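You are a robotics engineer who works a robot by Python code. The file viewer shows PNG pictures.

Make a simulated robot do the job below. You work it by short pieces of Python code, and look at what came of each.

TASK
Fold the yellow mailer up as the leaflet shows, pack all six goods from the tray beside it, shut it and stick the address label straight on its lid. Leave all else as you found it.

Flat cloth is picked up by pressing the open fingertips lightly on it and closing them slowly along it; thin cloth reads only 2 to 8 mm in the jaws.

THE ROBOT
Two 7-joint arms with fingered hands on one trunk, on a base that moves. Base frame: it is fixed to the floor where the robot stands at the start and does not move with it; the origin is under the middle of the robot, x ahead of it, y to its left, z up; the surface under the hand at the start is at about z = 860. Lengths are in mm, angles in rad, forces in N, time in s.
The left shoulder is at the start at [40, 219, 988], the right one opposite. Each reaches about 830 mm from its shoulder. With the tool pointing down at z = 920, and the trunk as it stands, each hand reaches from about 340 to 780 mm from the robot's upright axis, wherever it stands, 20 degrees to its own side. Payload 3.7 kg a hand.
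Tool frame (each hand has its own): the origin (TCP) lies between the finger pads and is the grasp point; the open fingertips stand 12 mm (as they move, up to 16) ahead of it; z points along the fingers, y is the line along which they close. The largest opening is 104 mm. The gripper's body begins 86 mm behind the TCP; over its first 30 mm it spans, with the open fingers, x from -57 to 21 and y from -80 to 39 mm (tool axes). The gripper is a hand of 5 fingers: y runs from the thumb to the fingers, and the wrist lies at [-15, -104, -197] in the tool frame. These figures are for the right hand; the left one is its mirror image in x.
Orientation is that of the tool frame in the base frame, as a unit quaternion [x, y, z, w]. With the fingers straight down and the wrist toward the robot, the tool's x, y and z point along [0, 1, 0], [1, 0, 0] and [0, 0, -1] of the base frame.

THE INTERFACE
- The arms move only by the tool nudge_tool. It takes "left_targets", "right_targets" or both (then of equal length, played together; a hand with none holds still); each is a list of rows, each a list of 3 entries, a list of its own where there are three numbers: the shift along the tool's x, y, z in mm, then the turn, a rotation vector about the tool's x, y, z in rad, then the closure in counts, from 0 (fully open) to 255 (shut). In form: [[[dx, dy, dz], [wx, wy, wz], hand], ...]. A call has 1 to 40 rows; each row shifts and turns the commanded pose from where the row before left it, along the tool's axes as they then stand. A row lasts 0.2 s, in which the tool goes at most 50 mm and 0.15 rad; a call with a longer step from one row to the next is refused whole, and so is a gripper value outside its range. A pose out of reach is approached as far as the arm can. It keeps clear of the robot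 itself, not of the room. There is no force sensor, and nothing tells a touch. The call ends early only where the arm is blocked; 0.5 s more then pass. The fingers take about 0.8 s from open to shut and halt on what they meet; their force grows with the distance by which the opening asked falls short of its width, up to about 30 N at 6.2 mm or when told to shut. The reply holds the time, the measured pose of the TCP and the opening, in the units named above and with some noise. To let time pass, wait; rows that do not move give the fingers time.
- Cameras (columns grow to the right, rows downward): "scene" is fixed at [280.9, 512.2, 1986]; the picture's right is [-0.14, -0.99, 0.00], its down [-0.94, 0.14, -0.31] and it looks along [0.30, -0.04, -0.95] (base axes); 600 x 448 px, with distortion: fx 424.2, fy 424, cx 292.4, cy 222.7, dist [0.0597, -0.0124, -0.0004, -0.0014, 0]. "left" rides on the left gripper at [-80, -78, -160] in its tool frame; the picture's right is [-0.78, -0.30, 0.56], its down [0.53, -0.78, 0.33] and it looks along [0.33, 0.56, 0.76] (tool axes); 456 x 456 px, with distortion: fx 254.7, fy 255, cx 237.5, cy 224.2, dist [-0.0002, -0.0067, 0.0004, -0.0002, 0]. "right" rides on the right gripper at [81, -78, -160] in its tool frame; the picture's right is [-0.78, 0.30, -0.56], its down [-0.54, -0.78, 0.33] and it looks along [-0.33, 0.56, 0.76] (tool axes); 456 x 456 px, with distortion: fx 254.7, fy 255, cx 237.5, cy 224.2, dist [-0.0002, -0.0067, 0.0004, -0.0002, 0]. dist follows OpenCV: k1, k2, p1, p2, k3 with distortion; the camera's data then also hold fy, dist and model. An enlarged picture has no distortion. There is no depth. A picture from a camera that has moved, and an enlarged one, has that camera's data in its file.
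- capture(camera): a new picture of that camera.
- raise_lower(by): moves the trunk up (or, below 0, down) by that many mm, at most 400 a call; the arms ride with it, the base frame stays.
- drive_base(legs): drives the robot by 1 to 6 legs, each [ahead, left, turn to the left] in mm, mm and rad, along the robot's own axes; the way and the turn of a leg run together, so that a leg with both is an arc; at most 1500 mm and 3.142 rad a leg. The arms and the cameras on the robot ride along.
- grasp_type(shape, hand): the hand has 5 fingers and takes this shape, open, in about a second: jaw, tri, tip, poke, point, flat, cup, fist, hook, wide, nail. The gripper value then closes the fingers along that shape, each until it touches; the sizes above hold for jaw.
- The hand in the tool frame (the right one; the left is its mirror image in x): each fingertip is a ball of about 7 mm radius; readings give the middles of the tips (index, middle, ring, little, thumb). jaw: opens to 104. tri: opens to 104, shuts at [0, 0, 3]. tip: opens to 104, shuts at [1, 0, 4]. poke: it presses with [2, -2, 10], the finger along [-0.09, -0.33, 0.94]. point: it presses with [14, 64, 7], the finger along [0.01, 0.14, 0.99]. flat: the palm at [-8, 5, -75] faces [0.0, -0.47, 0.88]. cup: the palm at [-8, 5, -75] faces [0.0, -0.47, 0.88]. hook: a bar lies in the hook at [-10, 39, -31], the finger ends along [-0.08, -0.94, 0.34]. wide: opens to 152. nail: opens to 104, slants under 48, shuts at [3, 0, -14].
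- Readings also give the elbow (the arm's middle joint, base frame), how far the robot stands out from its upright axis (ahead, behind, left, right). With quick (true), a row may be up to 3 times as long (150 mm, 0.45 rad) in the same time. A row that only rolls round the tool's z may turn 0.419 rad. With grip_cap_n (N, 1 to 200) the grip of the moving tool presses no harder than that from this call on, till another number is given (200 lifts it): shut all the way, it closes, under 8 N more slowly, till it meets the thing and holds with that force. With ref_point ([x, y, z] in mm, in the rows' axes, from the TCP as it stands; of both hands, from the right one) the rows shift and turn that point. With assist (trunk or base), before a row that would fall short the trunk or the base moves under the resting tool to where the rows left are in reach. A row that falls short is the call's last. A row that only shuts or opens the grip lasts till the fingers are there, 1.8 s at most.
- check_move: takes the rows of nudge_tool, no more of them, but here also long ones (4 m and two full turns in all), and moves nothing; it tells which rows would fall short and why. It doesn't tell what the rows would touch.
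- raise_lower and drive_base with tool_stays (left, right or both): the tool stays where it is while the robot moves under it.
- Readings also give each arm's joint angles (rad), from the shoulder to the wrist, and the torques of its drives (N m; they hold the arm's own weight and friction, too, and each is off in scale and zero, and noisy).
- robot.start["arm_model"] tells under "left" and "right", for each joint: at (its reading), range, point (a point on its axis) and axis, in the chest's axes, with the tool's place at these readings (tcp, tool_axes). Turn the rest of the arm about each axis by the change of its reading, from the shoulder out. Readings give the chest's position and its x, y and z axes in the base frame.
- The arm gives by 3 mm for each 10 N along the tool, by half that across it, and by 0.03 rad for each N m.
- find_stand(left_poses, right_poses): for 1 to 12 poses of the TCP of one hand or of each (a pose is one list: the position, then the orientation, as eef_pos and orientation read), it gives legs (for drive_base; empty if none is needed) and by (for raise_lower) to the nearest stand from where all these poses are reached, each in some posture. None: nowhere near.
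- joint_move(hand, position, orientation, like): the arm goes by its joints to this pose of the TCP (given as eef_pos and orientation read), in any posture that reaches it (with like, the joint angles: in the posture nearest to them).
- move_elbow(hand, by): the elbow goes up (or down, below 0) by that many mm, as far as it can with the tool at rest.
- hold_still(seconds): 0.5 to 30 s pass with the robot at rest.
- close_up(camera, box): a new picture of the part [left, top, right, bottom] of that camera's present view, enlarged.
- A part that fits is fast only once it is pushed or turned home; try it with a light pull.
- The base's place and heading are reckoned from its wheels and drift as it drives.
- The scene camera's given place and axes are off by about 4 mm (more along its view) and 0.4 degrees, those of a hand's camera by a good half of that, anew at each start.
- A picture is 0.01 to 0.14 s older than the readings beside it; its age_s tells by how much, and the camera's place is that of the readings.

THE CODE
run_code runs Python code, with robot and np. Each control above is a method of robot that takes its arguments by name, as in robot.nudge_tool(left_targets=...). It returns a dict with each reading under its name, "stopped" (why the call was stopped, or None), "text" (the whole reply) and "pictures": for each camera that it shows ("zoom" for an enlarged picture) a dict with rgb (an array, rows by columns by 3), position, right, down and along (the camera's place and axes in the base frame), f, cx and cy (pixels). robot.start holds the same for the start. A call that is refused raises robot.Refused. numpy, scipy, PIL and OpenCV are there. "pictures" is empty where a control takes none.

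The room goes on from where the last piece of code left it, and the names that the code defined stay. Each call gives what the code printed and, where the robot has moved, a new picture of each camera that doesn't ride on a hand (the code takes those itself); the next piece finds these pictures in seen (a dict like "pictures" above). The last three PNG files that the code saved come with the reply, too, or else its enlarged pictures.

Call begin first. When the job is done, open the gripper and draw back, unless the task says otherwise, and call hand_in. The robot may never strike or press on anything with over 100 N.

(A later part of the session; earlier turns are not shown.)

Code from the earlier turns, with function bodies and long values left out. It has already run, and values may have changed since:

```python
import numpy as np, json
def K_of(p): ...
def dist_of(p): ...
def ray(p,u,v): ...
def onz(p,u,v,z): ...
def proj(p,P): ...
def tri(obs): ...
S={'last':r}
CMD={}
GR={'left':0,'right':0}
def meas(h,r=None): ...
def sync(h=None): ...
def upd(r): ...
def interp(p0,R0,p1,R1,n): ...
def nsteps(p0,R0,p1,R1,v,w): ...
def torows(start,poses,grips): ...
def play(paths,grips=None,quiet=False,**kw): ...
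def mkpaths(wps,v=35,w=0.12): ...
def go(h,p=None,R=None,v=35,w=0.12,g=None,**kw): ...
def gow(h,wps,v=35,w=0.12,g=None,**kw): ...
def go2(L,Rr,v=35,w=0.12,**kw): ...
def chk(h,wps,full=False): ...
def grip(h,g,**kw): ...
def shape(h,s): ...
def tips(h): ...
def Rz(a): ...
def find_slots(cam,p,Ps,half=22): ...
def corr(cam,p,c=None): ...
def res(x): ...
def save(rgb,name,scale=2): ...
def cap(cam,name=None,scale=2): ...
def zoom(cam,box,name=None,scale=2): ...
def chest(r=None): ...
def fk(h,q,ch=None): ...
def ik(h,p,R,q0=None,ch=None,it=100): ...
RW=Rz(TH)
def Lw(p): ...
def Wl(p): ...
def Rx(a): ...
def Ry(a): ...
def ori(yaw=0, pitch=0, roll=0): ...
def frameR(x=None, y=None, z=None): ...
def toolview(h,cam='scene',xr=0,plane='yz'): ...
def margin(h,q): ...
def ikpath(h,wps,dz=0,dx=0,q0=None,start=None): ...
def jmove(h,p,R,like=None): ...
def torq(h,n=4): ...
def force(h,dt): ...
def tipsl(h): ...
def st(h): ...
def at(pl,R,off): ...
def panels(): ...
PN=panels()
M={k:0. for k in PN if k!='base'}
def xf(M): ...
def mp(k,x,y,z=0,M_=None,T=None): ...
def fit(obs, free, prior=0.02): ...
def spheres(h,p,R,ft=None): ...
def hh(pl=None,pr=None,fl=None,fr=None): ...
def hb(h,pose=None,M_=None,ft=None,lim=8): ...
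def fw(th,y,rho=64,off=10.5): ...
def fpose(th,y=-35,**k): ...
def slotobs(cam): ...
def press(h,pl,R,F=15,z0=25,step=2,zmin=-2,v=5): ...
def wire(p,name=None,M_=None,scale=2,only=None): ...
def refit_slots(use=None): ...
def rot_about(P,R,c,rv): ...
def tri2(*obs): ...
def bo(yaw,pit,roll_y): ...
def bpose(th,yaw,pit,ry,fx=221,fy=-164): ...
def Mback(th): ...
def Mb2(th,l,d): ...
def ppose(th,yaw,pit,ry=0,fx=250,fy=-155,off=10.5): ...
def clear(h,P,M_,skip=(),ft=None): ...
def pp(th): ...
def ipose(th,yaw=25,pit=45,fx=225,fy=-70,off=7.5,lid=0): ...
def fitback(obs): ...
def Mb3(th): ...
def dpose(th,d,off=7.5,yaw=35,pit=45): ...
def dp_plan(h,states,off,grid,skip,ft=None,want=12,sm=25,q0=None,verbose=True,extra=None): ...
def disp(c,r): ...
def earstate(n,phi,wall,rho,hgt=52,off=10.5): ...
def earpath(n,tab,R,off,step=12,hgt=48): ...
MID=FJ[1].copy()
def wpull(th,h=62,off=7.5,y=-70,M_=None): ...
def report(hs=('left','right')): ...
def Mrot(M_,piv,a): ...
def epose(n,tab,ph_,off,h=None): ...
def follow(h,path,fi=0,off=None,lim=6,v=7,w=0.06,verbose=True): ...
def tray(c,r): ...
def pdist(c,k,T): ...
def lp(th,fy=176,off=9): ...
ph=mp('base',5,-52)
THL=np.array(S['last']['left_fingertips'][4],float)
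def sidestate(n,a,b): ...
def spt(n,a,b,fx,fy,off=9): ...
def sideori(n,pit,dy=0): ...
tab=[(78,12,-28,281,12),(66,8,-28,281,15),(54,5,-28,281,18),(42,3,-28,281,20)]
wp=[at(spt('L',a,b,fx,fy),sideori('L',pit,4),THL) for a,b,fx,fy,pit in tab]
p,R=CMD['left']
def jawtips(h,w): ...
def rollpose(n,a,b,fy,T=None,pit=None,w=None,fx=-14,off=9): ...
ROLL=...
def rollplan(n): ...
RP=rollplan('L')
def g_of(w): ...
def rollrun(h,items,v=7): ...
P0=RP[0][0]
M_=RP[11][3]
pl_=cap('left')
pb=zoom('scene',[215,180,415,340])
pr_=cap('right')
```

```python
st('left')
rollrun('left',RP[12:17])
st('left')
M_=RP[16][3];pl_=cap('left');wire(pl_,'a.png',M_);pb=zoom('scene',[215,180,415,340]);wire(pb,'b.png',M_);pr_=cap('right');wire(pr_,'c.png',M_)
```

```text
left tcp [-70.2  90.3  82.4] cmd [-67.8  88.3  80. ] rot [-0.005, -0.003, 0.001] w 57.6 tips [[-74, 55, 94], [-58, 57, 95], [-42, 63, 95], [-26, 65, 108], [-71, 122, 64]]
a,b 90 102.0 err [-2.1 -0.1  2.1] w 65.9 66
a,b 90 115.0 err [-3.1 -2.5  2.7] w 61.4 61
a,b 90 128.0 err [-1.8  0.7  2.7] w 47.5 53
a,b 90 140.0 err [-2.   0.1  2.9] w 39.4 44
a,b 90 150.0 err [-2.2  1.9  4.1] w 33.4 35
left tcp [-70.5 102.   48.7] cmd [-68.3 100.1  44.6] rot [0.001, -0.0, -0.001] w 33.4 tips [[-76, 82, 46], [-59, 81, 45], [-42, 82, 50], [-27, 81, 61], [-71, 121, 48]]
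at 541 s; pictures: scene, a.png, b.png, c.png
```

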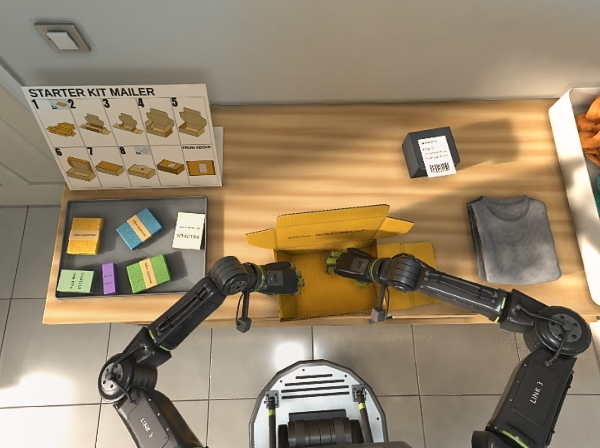

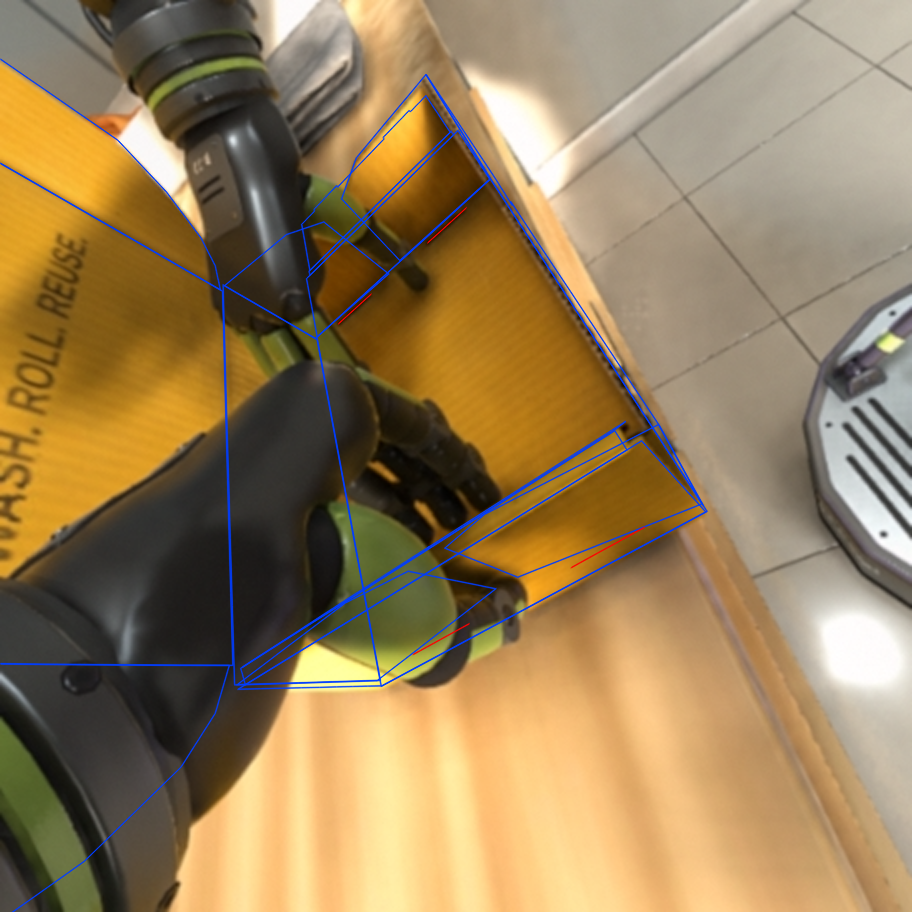

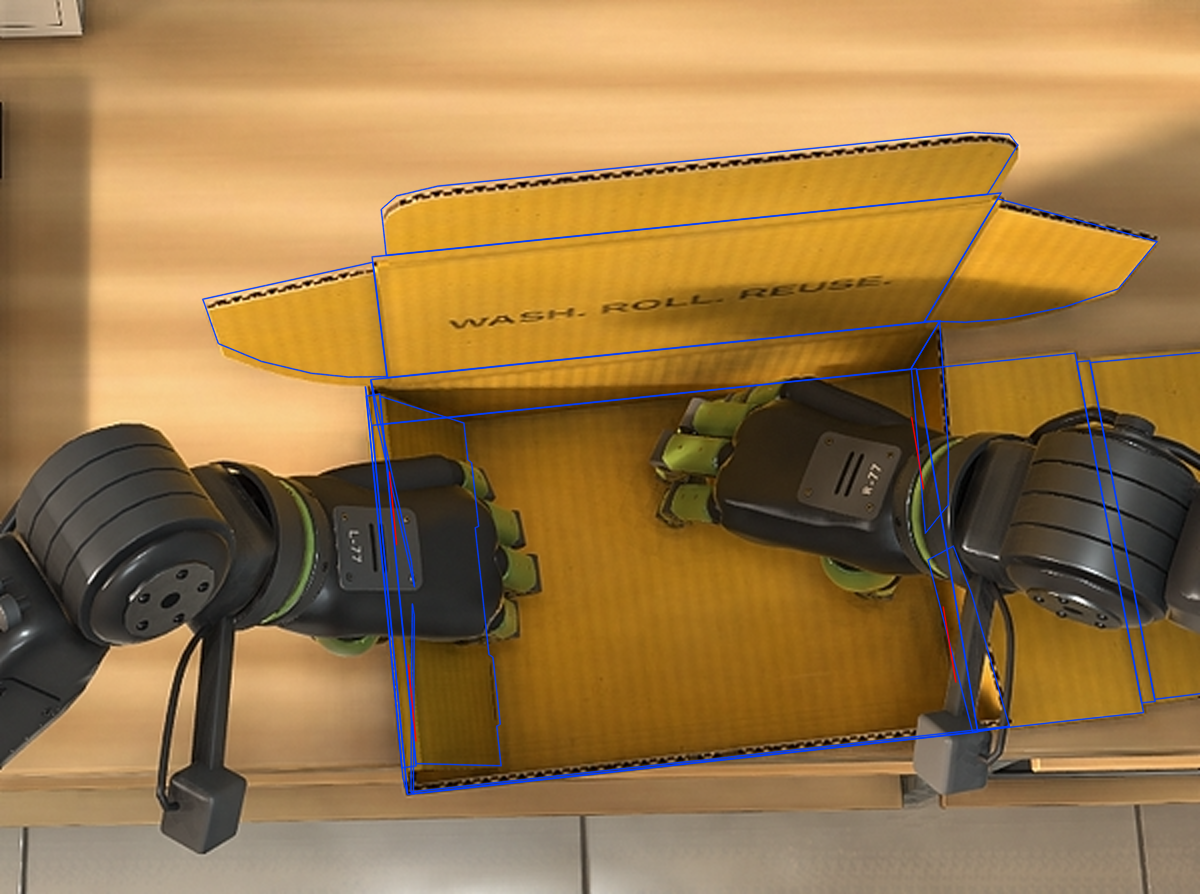

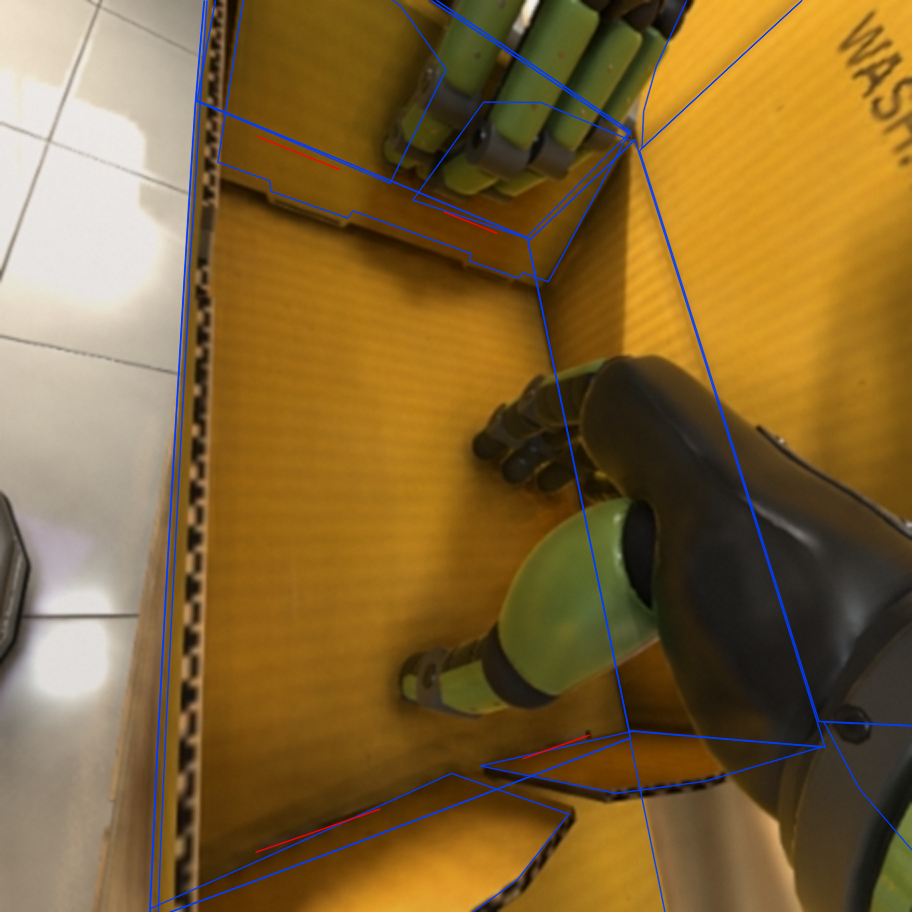

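```python
rollrun('left',RP[17:])
st('left')
zoom('right',[90,20,290,170],'a.png')
pc=mp('base',-14,130.5,36)
play(mkpaths({'left':[(Lw(pc),sideori('L',0))]},4),{'left':255},grip_cap_n=28)
upd(robot.hold_still(seconds=1));st('left')
zoom('right',[90,20,290,170],'b.png')
M.update(sideL=90,stripL=90,innerL=90,earFL=90,earBL=90,front=89)
pb=zoom('scene',[215,180,415,340]);wire(pb,'c.png')
```

```text
a,b 90 160.0 err [-2.2  0.4  3.9] w 28.2 27
a,b 90 170.0 err [-2.2 -1.1  5.5] w 22.3 19
left tcp [-70.9 107.3  45. ] cmd [-68.7 108.4  39.5] rot [-0.012, -0.005, -0.003] w 22.3 tips [[-75, 90, 42], [-59, 89, 43], [-44, 92, 46], [-27, 92, 57], [-71, 121, 43]]
left at [-71.7 108.3  45.3] err [-2.9 -3.9  8. ] rot [-0.014, -0.007, -0.007] w 19.5 q [0.98, 0.75, -1.01, 1.82, 1.58, -1.25, -0.66]
left tcp [-71.7 108.4  45.3] cmd [-68.9 112.2  37.3] rot [-0.015, -0.009, -0.007] w 19.5 tips [[-76, 91, 43], [-59, 92, 42], [-43, 93, 46], [-28, 96, 58], [-73, 121, 44]]
at 545 s; pictures: scene, a.png, b.png, c.png
```

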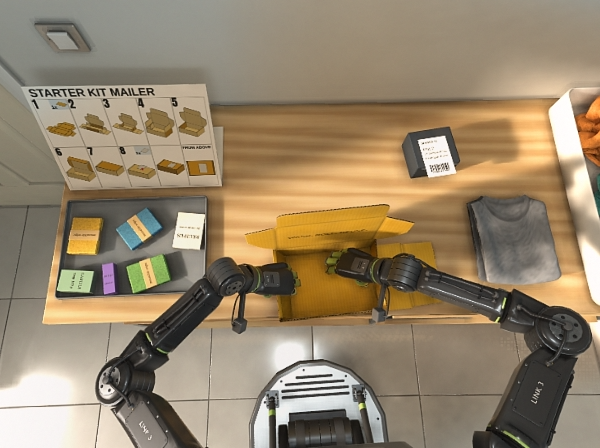

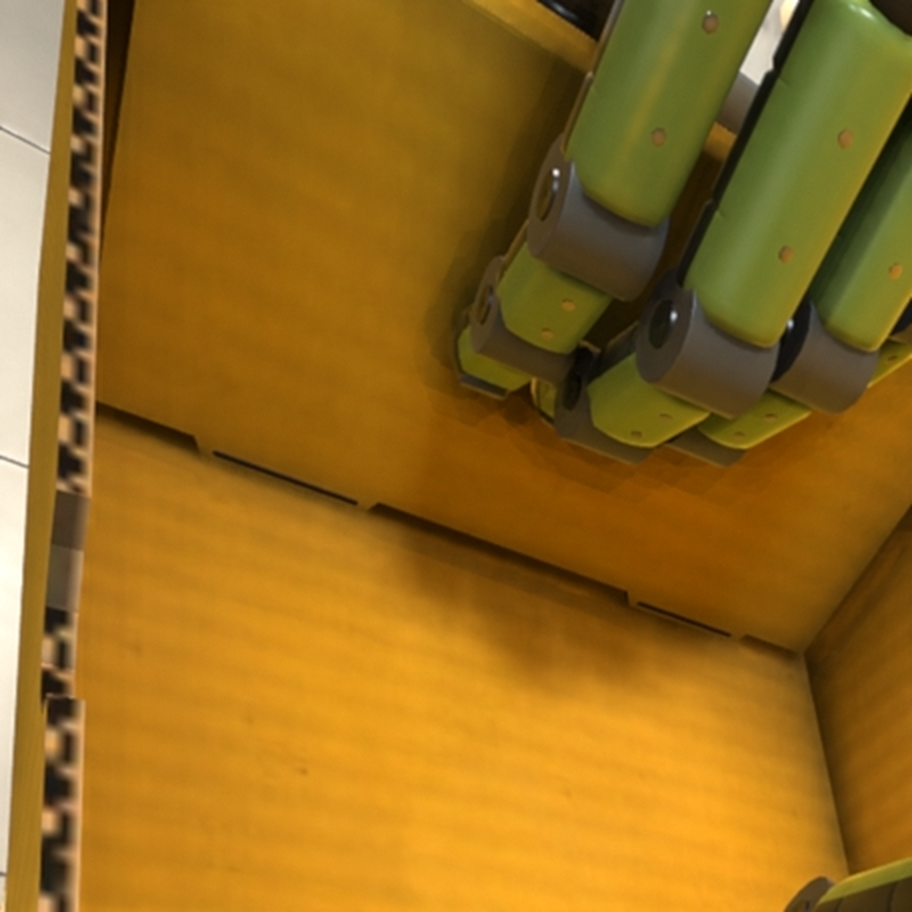

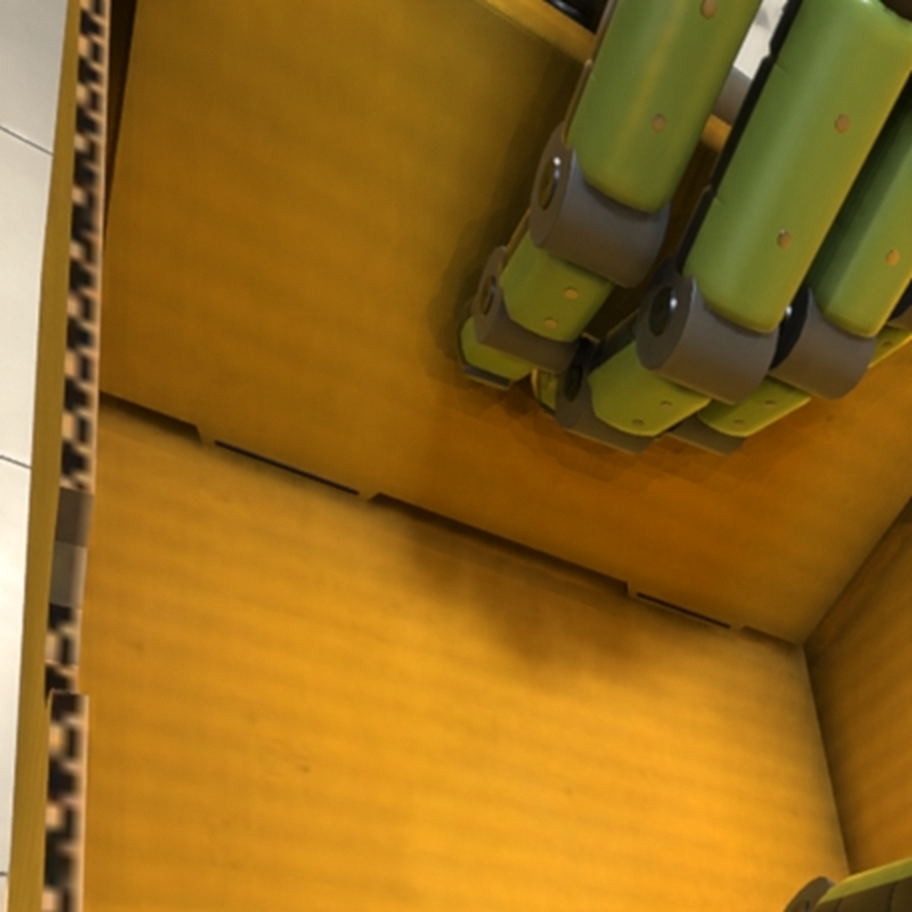

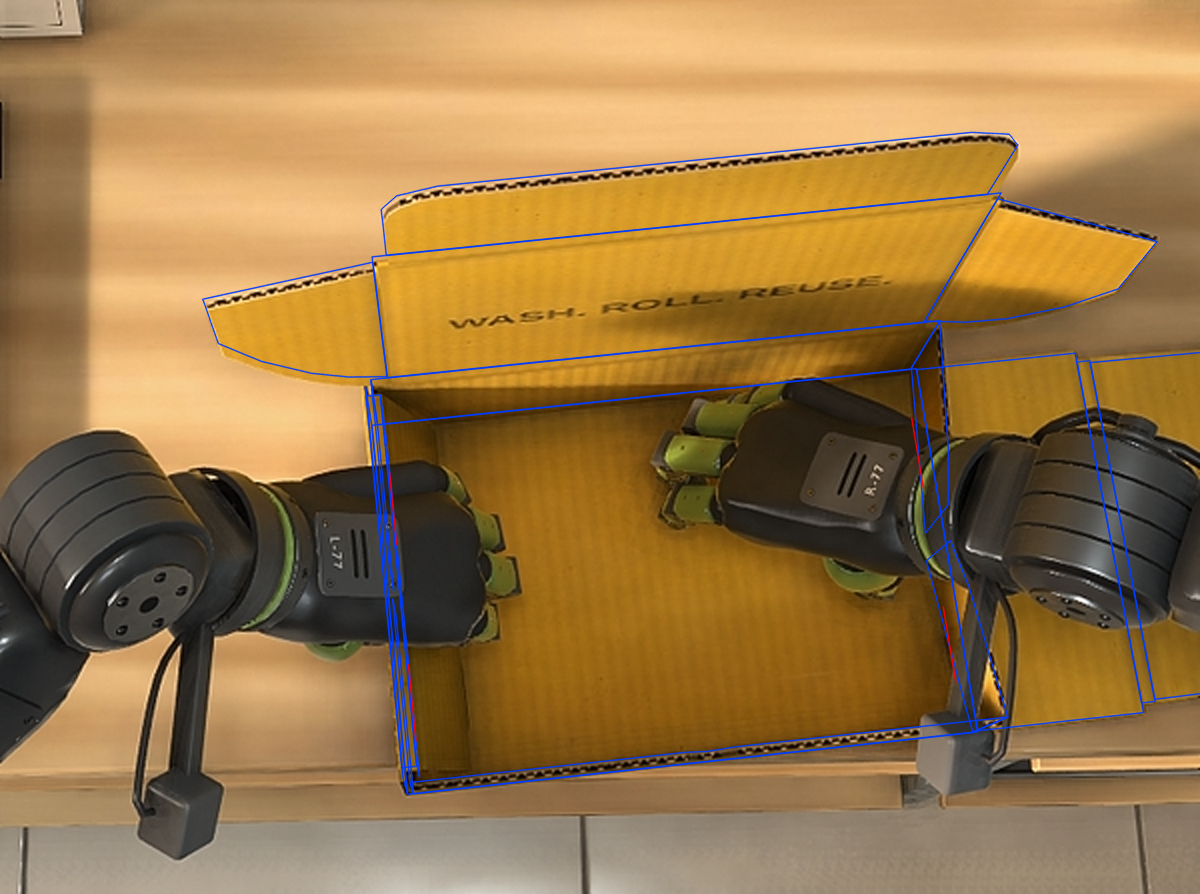

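```python
pc=mp('base',-14,128.5,44.5)
go('left',Lw(pc),v=3);st('left')
for pit in (6,12,18):
    go('left',Lw(pc),sideori('L',pit),w=0.04,quiet=True);upd(robot.hold_still(seconds=0.5));st('left')
    if S['last']['left_width']<10.5: break
zoom('right',[90,20,290,170],'b.png')
pb=zoom('scene',[215,180,415,340]);wire(pb,'c.png')
```

```text
left at [-71.5 109.7  46.5] err [-2.8 -0.5  0.7] rot [-0.006, 0.002, -0.005] w 19.1 q [0.99, 0.75, -1.01, 1.82, 1.58, -1.26, -0.65]
left tcp [-71.5 109.7  46.5] cmd [-68.8 110.2  45.8] rot [-0.006, 0.002, -0.005] w 19.1 tips [[-77, 94, 43], [-60, 93, 43], [-44, 94, 47], [-28, 98, 59], [-73, 122, 45]]
left tcp [-70.8 110.7  47.6] cmd [-68.8 110.2  45.8] rot [-0.001, 0.001, -0.005] w 15.8 tips [[-76, 97, 46], [-59, 98, 47], [-42, 98, 49], [-27, 99, 60], [-71, 122, 46]]
left tcp [-70.  111.   48.7] cmd [-68.8 110.2  45.8] rot [0.007, -0.001, -0.007] w 8.7 tips [[-74, 101, 48], [-59, 102, 49], [-43, 101, 53], [-27, 104, 62], [-70, 120, 44]]
at 549 s; pictures: scene, b.png, c.png
```

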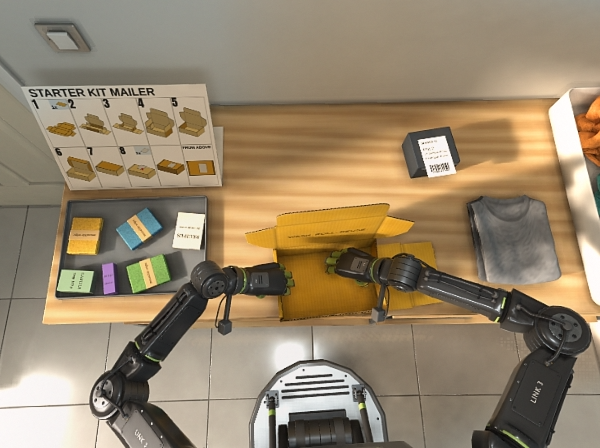

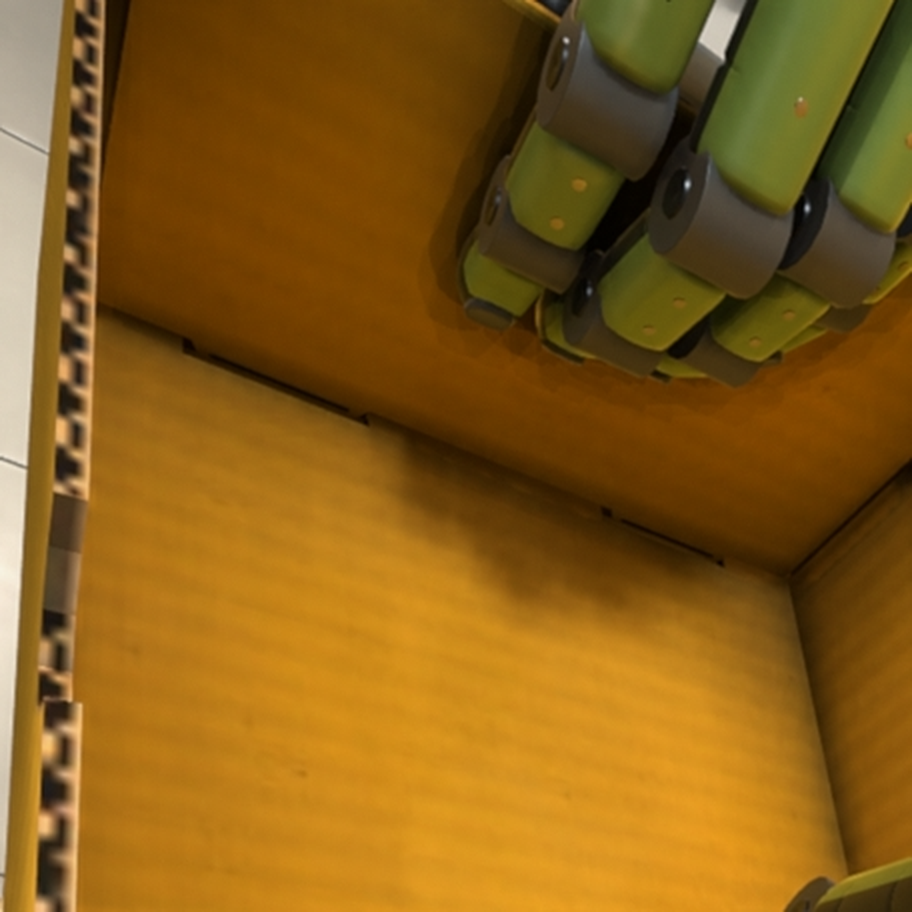

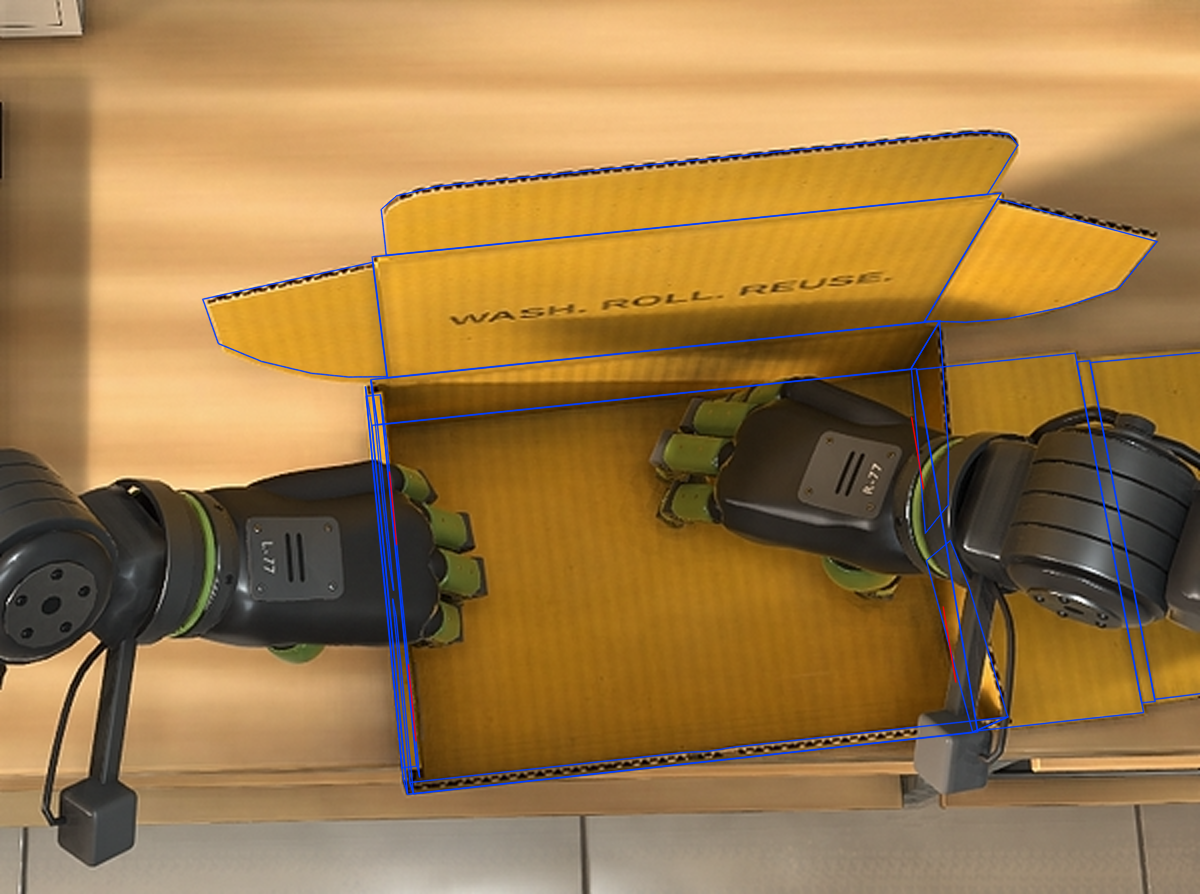

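```python
go('left',Lw(pc+[0,0.5,0]),sideori('L',2),w=0.04);grip('left',150,quiet=True)
go('left',Lw(pc+[0,0,70]),v=12,quiet=True)
gow('left',[(Lw([-90,200,170]),ori(-60,10))],v=25)
zoom('right',[90,20,290,170],'b.png')
pb=zoom('scene',[215,180,415,340],'c.png');pl_=cap('left','a.png')
```

```text
left at [-70.4 110.5  48.7] err [-1.6 -0.2  2.9] rot [-0.003, 0.003, -0.005] w 8.0 q [0.97, 0.76, -0.99, 1.82, 1.6, -1.25, -0.67]
left at [-91.4 200.4 171.9] err [-1.4  0.4  1.9] rot [-0.001, -0.003, -0.005] w 43.3 q [0.98, 1.2, -0.74, 2.12, 1.72, -1.1, -0.24]
at 556 s; pictures: scene, b.png, c.png, a.png
```

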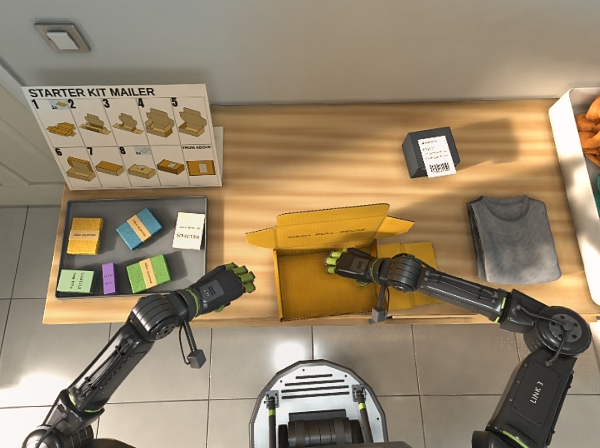

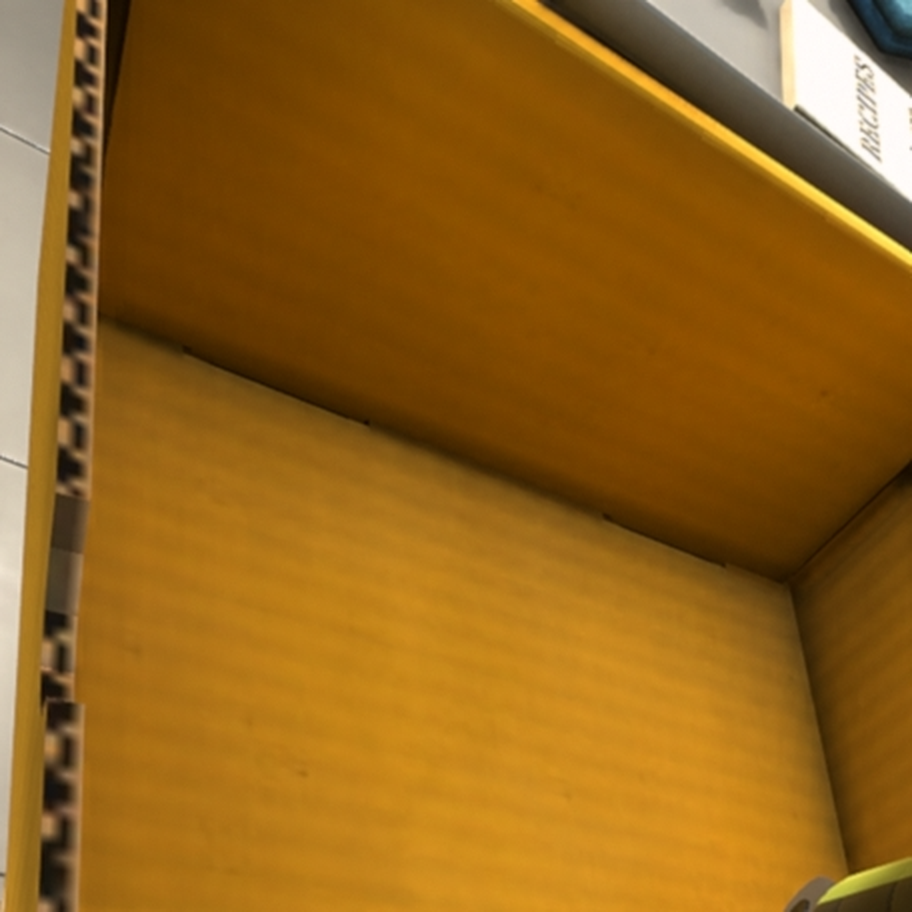

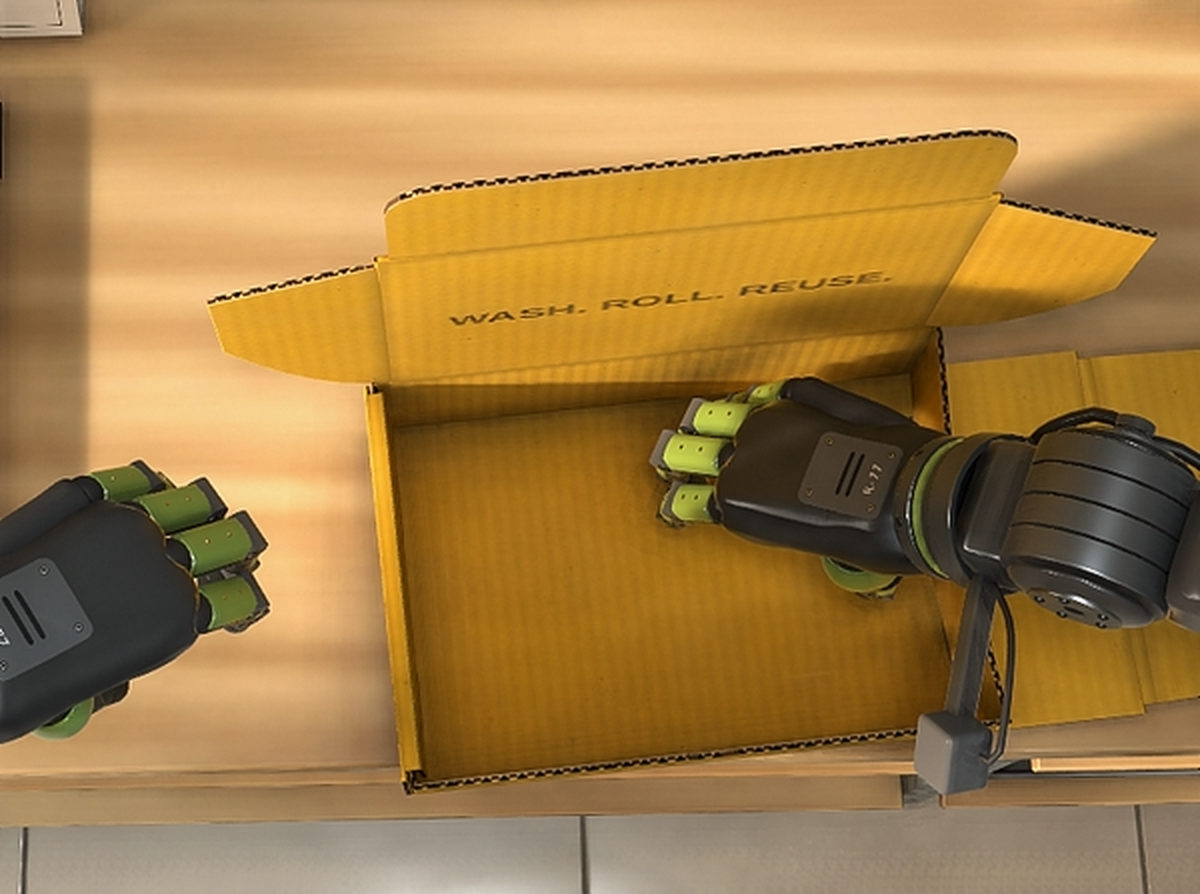

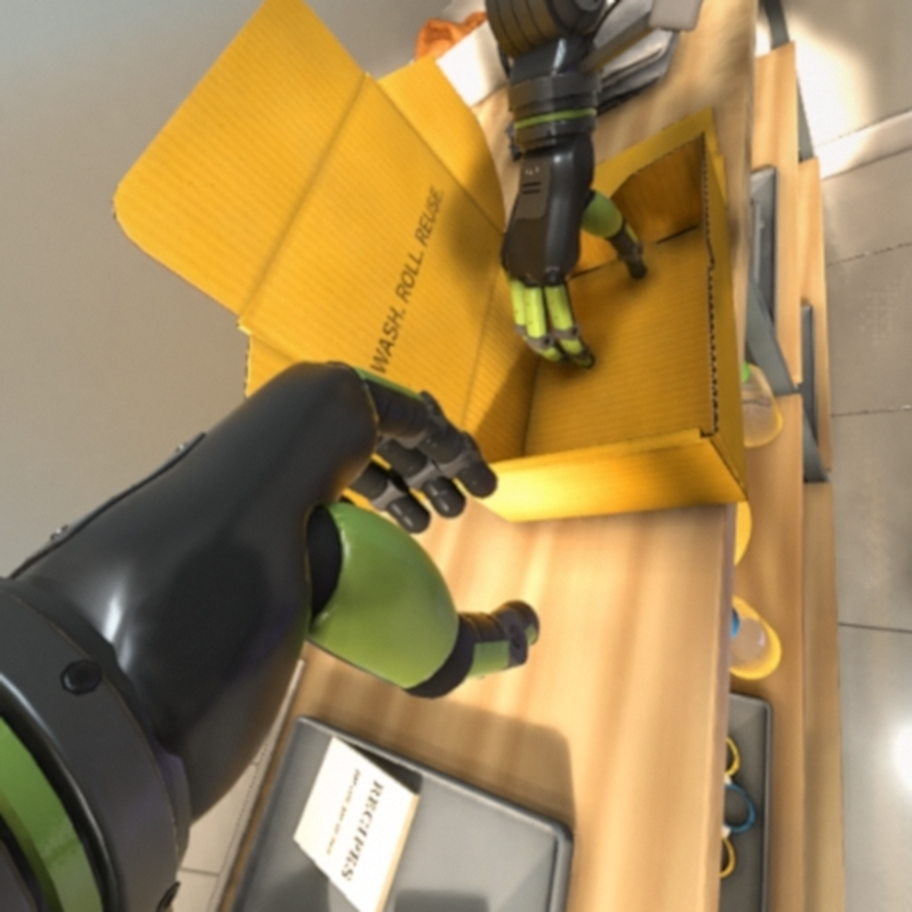

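```python
go('right',Lw([ph[0],ph[1],40]),v=10,quiet=True)
gow('right',[(Lw([ph[0]-15,ph[1],125]),None),(Lw([-100,-150,130]),ori(10,-5))],g=130,v=25)
RH=ori(-60+M['yaw'],0);ph=mp('base',5,52)
print(hb('left',(Lw([ph[0],ph[1],12]),RH),ft=jawtips('left',80),lim=20))
gow('left',[(Lw([ph[0]-10,ph[1],130]),RH),(Lw([ph[0],ph[1],40]),RH)],g=60,v=25)
press('left',ph[:2],RH,5,z0=22,step=1.5)
def wpull(th,h=24,off=9,y=-80,M_=None,dyaw=12,pit=-8):
    M_=dict(M_ or M,front=th)
    return at(mp('front',-88-h,y,off,M_=M_),ori(M_['yaw']+dyaw,pit),MID)
piv=ph[:2].copy()
P=wpull(89,off=18)
wp=[(P[0]+[0,0,85],P[1]),P]+[wpull(88,M_=Mrot(M,piv,a)) for a in (0,-3,-6,-8.5)]
for Q in wp[:2]+wp[-1:]: print(hb('right',Q,lim=15),hh(pr=Q))
if chk('right',wp):
    gow('right',wp[:2],v=15);gow('right',wp[2:],v=6)
    M.update(Mrot(M,piv,-8.5))
    pb=zoom('scene',[225,170,465,350]);wire(pb,'b.png')
```

```text
right at [ -98.7 -150.2  131.9] err [ 1.3 -0.2  1.9] rot [0.001, 0.001, -0.001] w 50.5 q [1.79, 0.96, -1.67, 2.32, 1.18, -1.34, 1.25]
{'base': (-2, 17), 'back': (14, 29), 'table': (1, 17)}
left at [-50.6  35.2  43.4] err [-4.2  0.6  3.4] rot [-0.003, 0.003, -0.002] w 78.7 q [1.05, 0.59, -1.13, 1.91, 1.09, -1.19, 0.18]
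press left z 8.0 F [ 0.7 -0.7 -6.3]
left tcp [-49.5  35.2  14.1] cmd [-46.4  34.6   8. ] rot [-0.008, -0.009, -0.002] w 78.0 tips [[-30, -9, 10], [-15, 3, 10], [-1, 9, 14], [12, 18, 30], [-75, 75, 11]]
{} (101, 6, 16)
{'base': (14, 21), 'front': (6, 17), 'earFR': (9, 27)} (73, 11, 11)
{'front': (-9, 16)} (64, 11, 11)
right every row is in reach
right at [-148.8  -97.7   34.3] err [0.1 0.1 1.3] rot [0.004, -0.003, -0.001] w 50.5 q [1.55, 0.77, -1.81, 2.39, 0.86, -1.34, 1.49]
right at [-175.4  -80.1   33.9] err [1.3 0.1 0.9] rot [-0.001, -0.004, -0.004] w 51.1 q [1.55, 0.64, -1.82, 2.46, 0.85, -1.52, 1.79]
at 574 s; pictures: scene, b.png
```

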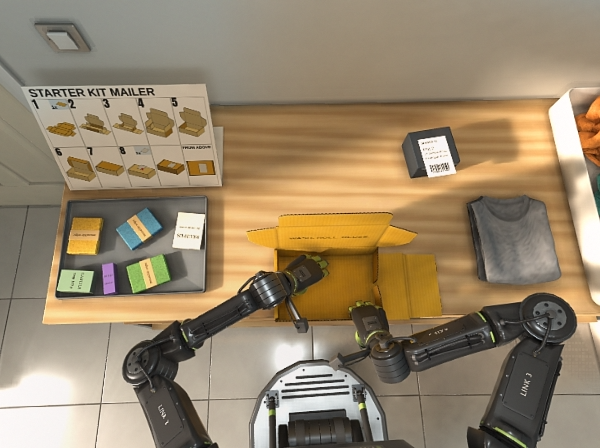

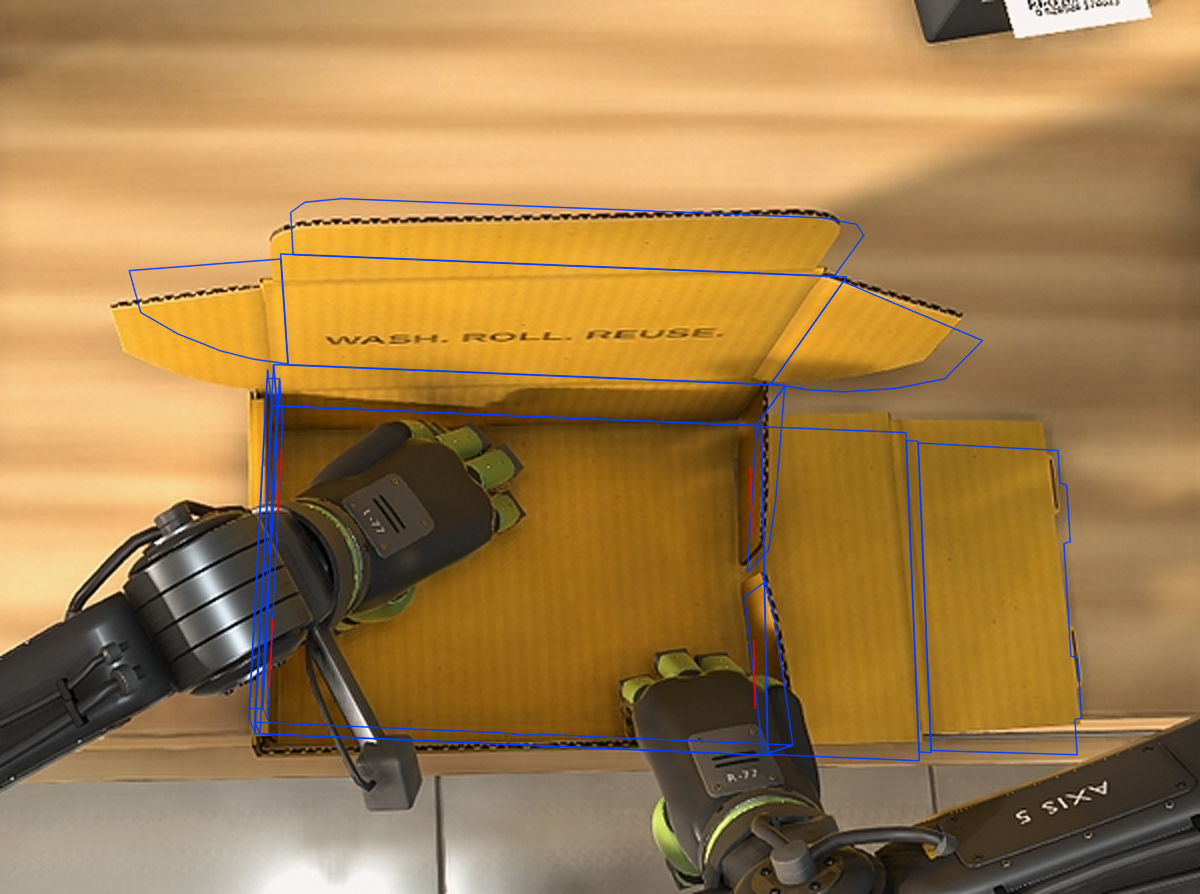

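```python
fit([(pb,1043,422,'innerR',81,-295,1.5),(pb,1080,727,'innerR',-81,-295,1.5),(pb,888,413,'sideR',87.5,-212.6,1.5),(pb,261,280,'lid',335.5,123.5),(pb,822,269,'lid',335.5,-123.5),(pb,250,392,'sideL',87.5,212.6,-1.5),(pb,254,737,'sideL',-87.5,212.6,-1.5),(pb,500,746,'front',-164.5,10)],['x','y','yaw','front'])
print(mp('innerR',-81,-295))
go('left',Wl(CMD['left'][0])*0+CMD['left'][0]+[0,0,-2],v=3,quiet=True)
piv=np.array([-50,35.])
wp=[wpull(88,M_=Mrot(M,piv,a),dyaw=dy,pit=pt_) for a,dy,pt_ in ((0,16,-11),(-3,22,-14),(-5.5,26,-15))]
for Q in wp: print(hb('right',Q,lim=15),hh(pr=Q))
if chk('right',wp):
    gow('right',wp,v=5)
    M.update(Mrot(M,piv,-4))
    pb=zoom('scene',[225,170,465,350]);wire(pb,'b.png')
```

```text
{'x': -59.8, 'y': -13.3, 'yaw': -2.5, 'front': 87.1} res [1.1 1.  1.2 1.6 1.6 1.5 2.9 3.6]
[-153.6 -304.5    1.3]
{'base': (14, 21), 'front': (-4, 17), 'earFR': (11, 28)} (74, 11, 11)
{'base': (14, 21), 'front': (-7, 21)} (74, 11, 11)
{'base': (15, 21), 'front': (-6, 21)} (76, 11, 11)
right every row is in reach
right at [-183.9  -79.    38.6] err [2.7 0.1 1.8] rot [0.0, -0.003, -0.004] w 51.0 q [1.59, 0.68, -1.8, 2.4, 1.03, -1.38, 1.5]
at 576 s; pictures: scene, b.png
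```

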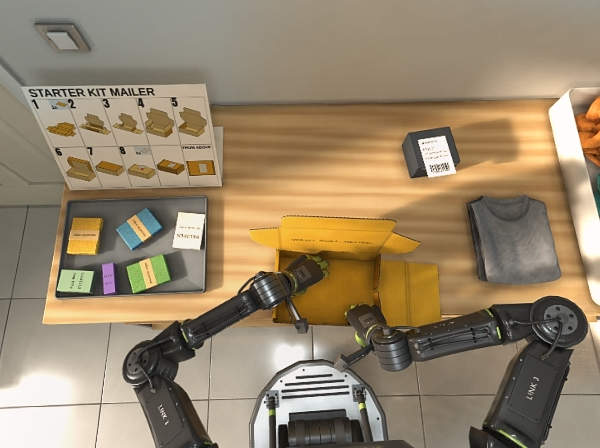

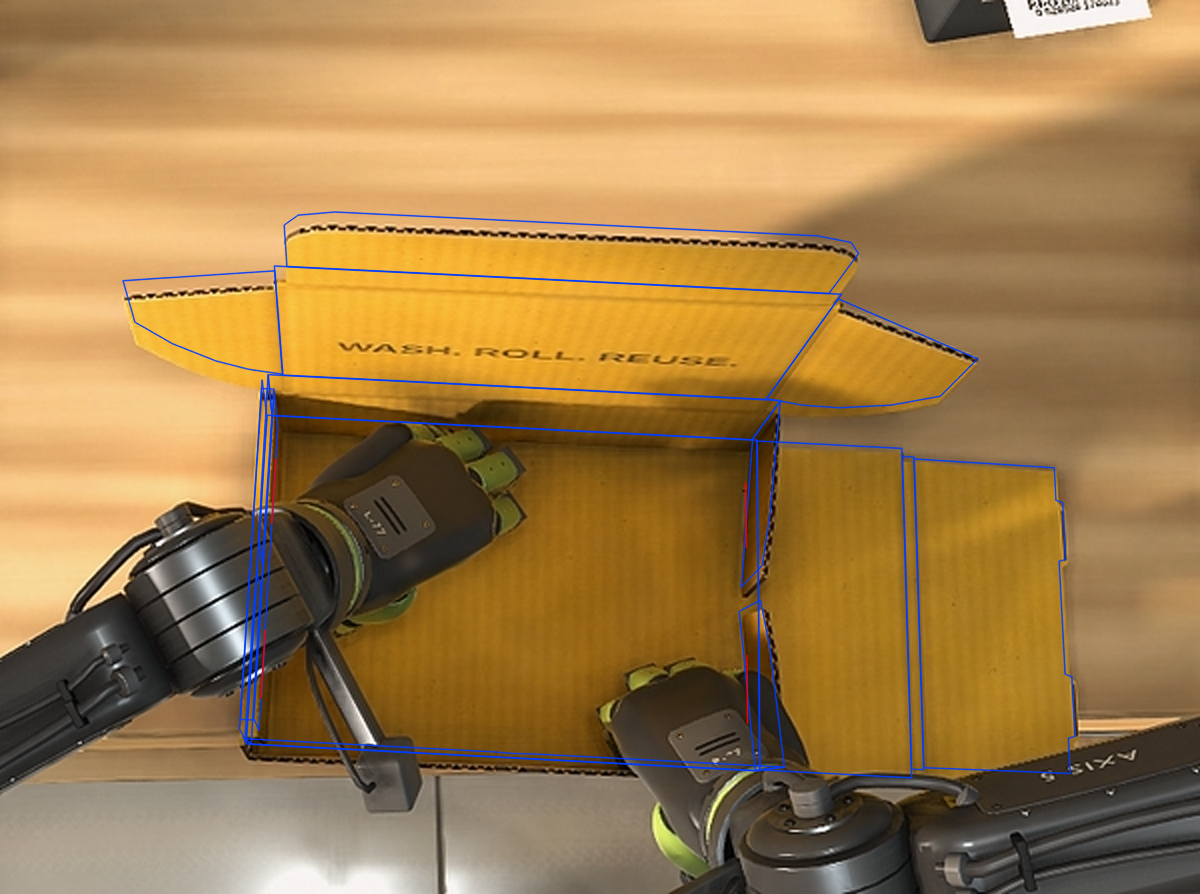

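```python
import inspect
for k,v in PN.items(): print(k,v)
p,R=CMD['right'];pl=Wl(p)
gow('right',[(Lw(pl+[12,0,0]),R),(Lw(pl+[12,0,100]),R)],v=15)
st('right');st('left')
ps=zoom('scene',[180,130,420,330]);wire(ps,'s.png')
pr=cap('right');wire(pr,'r.png')
pl_=cap('left');wire(pl_,'l.png')
```

```text
base (None, None, None, [(-88, -133.8), (88, -133.8), (88, 133.8), (-88, 133.8)])
front ('base', (-88, 0), (0, 1), [(-88, -131), (-164.5, -131), (-164.5, -11), (-155, 0), (-164.5, 11), (-164.5, 131), (-88, 131)])
back ('base', (88, 0), (0, -1), [(88, -131), (166, -131), (166, 131), (88, 131)])
lid ('back', (166.5, 0), (0, -1), [(166.5, -123.5), (335.5, -123.5), (335.5, 123.5), (166.5, 123.5)])
tuck ('lid', (335.5, 0), (0, -1), [(335.5, -118), (390, -118), (403, -112), (409, -97), (409, 97), (403, 112), (390, 118), (335.5, 118)])
earFL ('front', (0, 131), (1, 0), [(-90, 131), (-90, 213), (-148, 213), (-159, 190), (-164.5, 131)])
earBL ('back', (0, 131), (1, 0), [(90, 131), (90, 213), (148, 213), (159, 190), (165, 131)])
dustL ('lid', (0, 123.5), (1, 0), [(168, 123.5), (174, 141), (186, 157), (212, 177), (244, 192.5), (305, 192.5), (329, 123.5)])
sideL ('base', (0, 133.8), (1, 0), [(-87.5, 133.8), (-87.5, 212.6), (87.5, 212.6), (87.5, 133.8)])
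stripL ('sideL', (0, 212.6), (1, 0), [(-83, 212.6), (-83, 219), (83, 219), (83, 212.6)])
innerL ('stripL', (0, 219), (1, 0), [(-82, 219), (-81, 295), (-63, 295), (-62, 298.5), (-31, 298.5), (-30, 295), (30, 295), (31, 298.5), (62, 298.5), (63, 295), (81, 295), (82, 219)])
earFR ('front', (0, -131), (-1, 0), [(-90, -131), (-90, -213), (-148, -213), (-159, -190), (-164.5, -131)])
earBR ('back', (0, -131), (-1, 0), [(90, -131), (90, -213), (148, -213), (159, -190), (165, -131)])
dustR ('lid', (0, -123.5), (-1, 0), [(168, -123.5), (174, -141), (186, -157), (212, -177), (244, -192.5), (305, -192.5), (329, -123.5)])
sideR ('base', (0, -133.8), (-1, 0), [(-87.5, -133.8), (-87.5, -212.6), (87.5, -212.6), (87.5, -133.8)])
stripR ('sideR', (0, -212.6), (-1, 0), [(-83, -212.6), (-83, -219), (83, -219), (83, -212.6)])
innerR ('stripR', (0, -219), (-1, 0), [(-82, -219), (-81, -295), (-63, -295), (-62, -298.5), (-31, -298.5), (-30, -295), (30, -295), (31, -298.5), (62, -298.5), (63, -295), (81, -295), (82, -219)])
right at [-174.9  -78.3  138. ] err [-0.3  0.7  1.2] rot [0.0, -0.0, 0.002] w 50.2 q [1.79, 0.7, -1.58, 2.36, 1.41, -1.46, 1.37]
right tcp [-174.9  -78.3  138. ] cmd [-174.6  -79.1  136.8] rot [0.0, -0.0, 0.002] w 50.2 tips [[-149, -63, 127], [-143, -79, 126], [-136, -94, 128], [-126, -106, 141], [-206, -88, 143]]
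left tcp [-49.7  33.3  13.7] cmd [-46.4  34.6   6. ] rot [-0.009, -0.005, -0.006] w 78.9 tips [[-30, -11, 10], [-16, 0, 10], [-2, 7, 14], [12, 16, 29], [-76, 73, 11]]
at 578 s; pictures: scene, s.png, r.png, l.png
```

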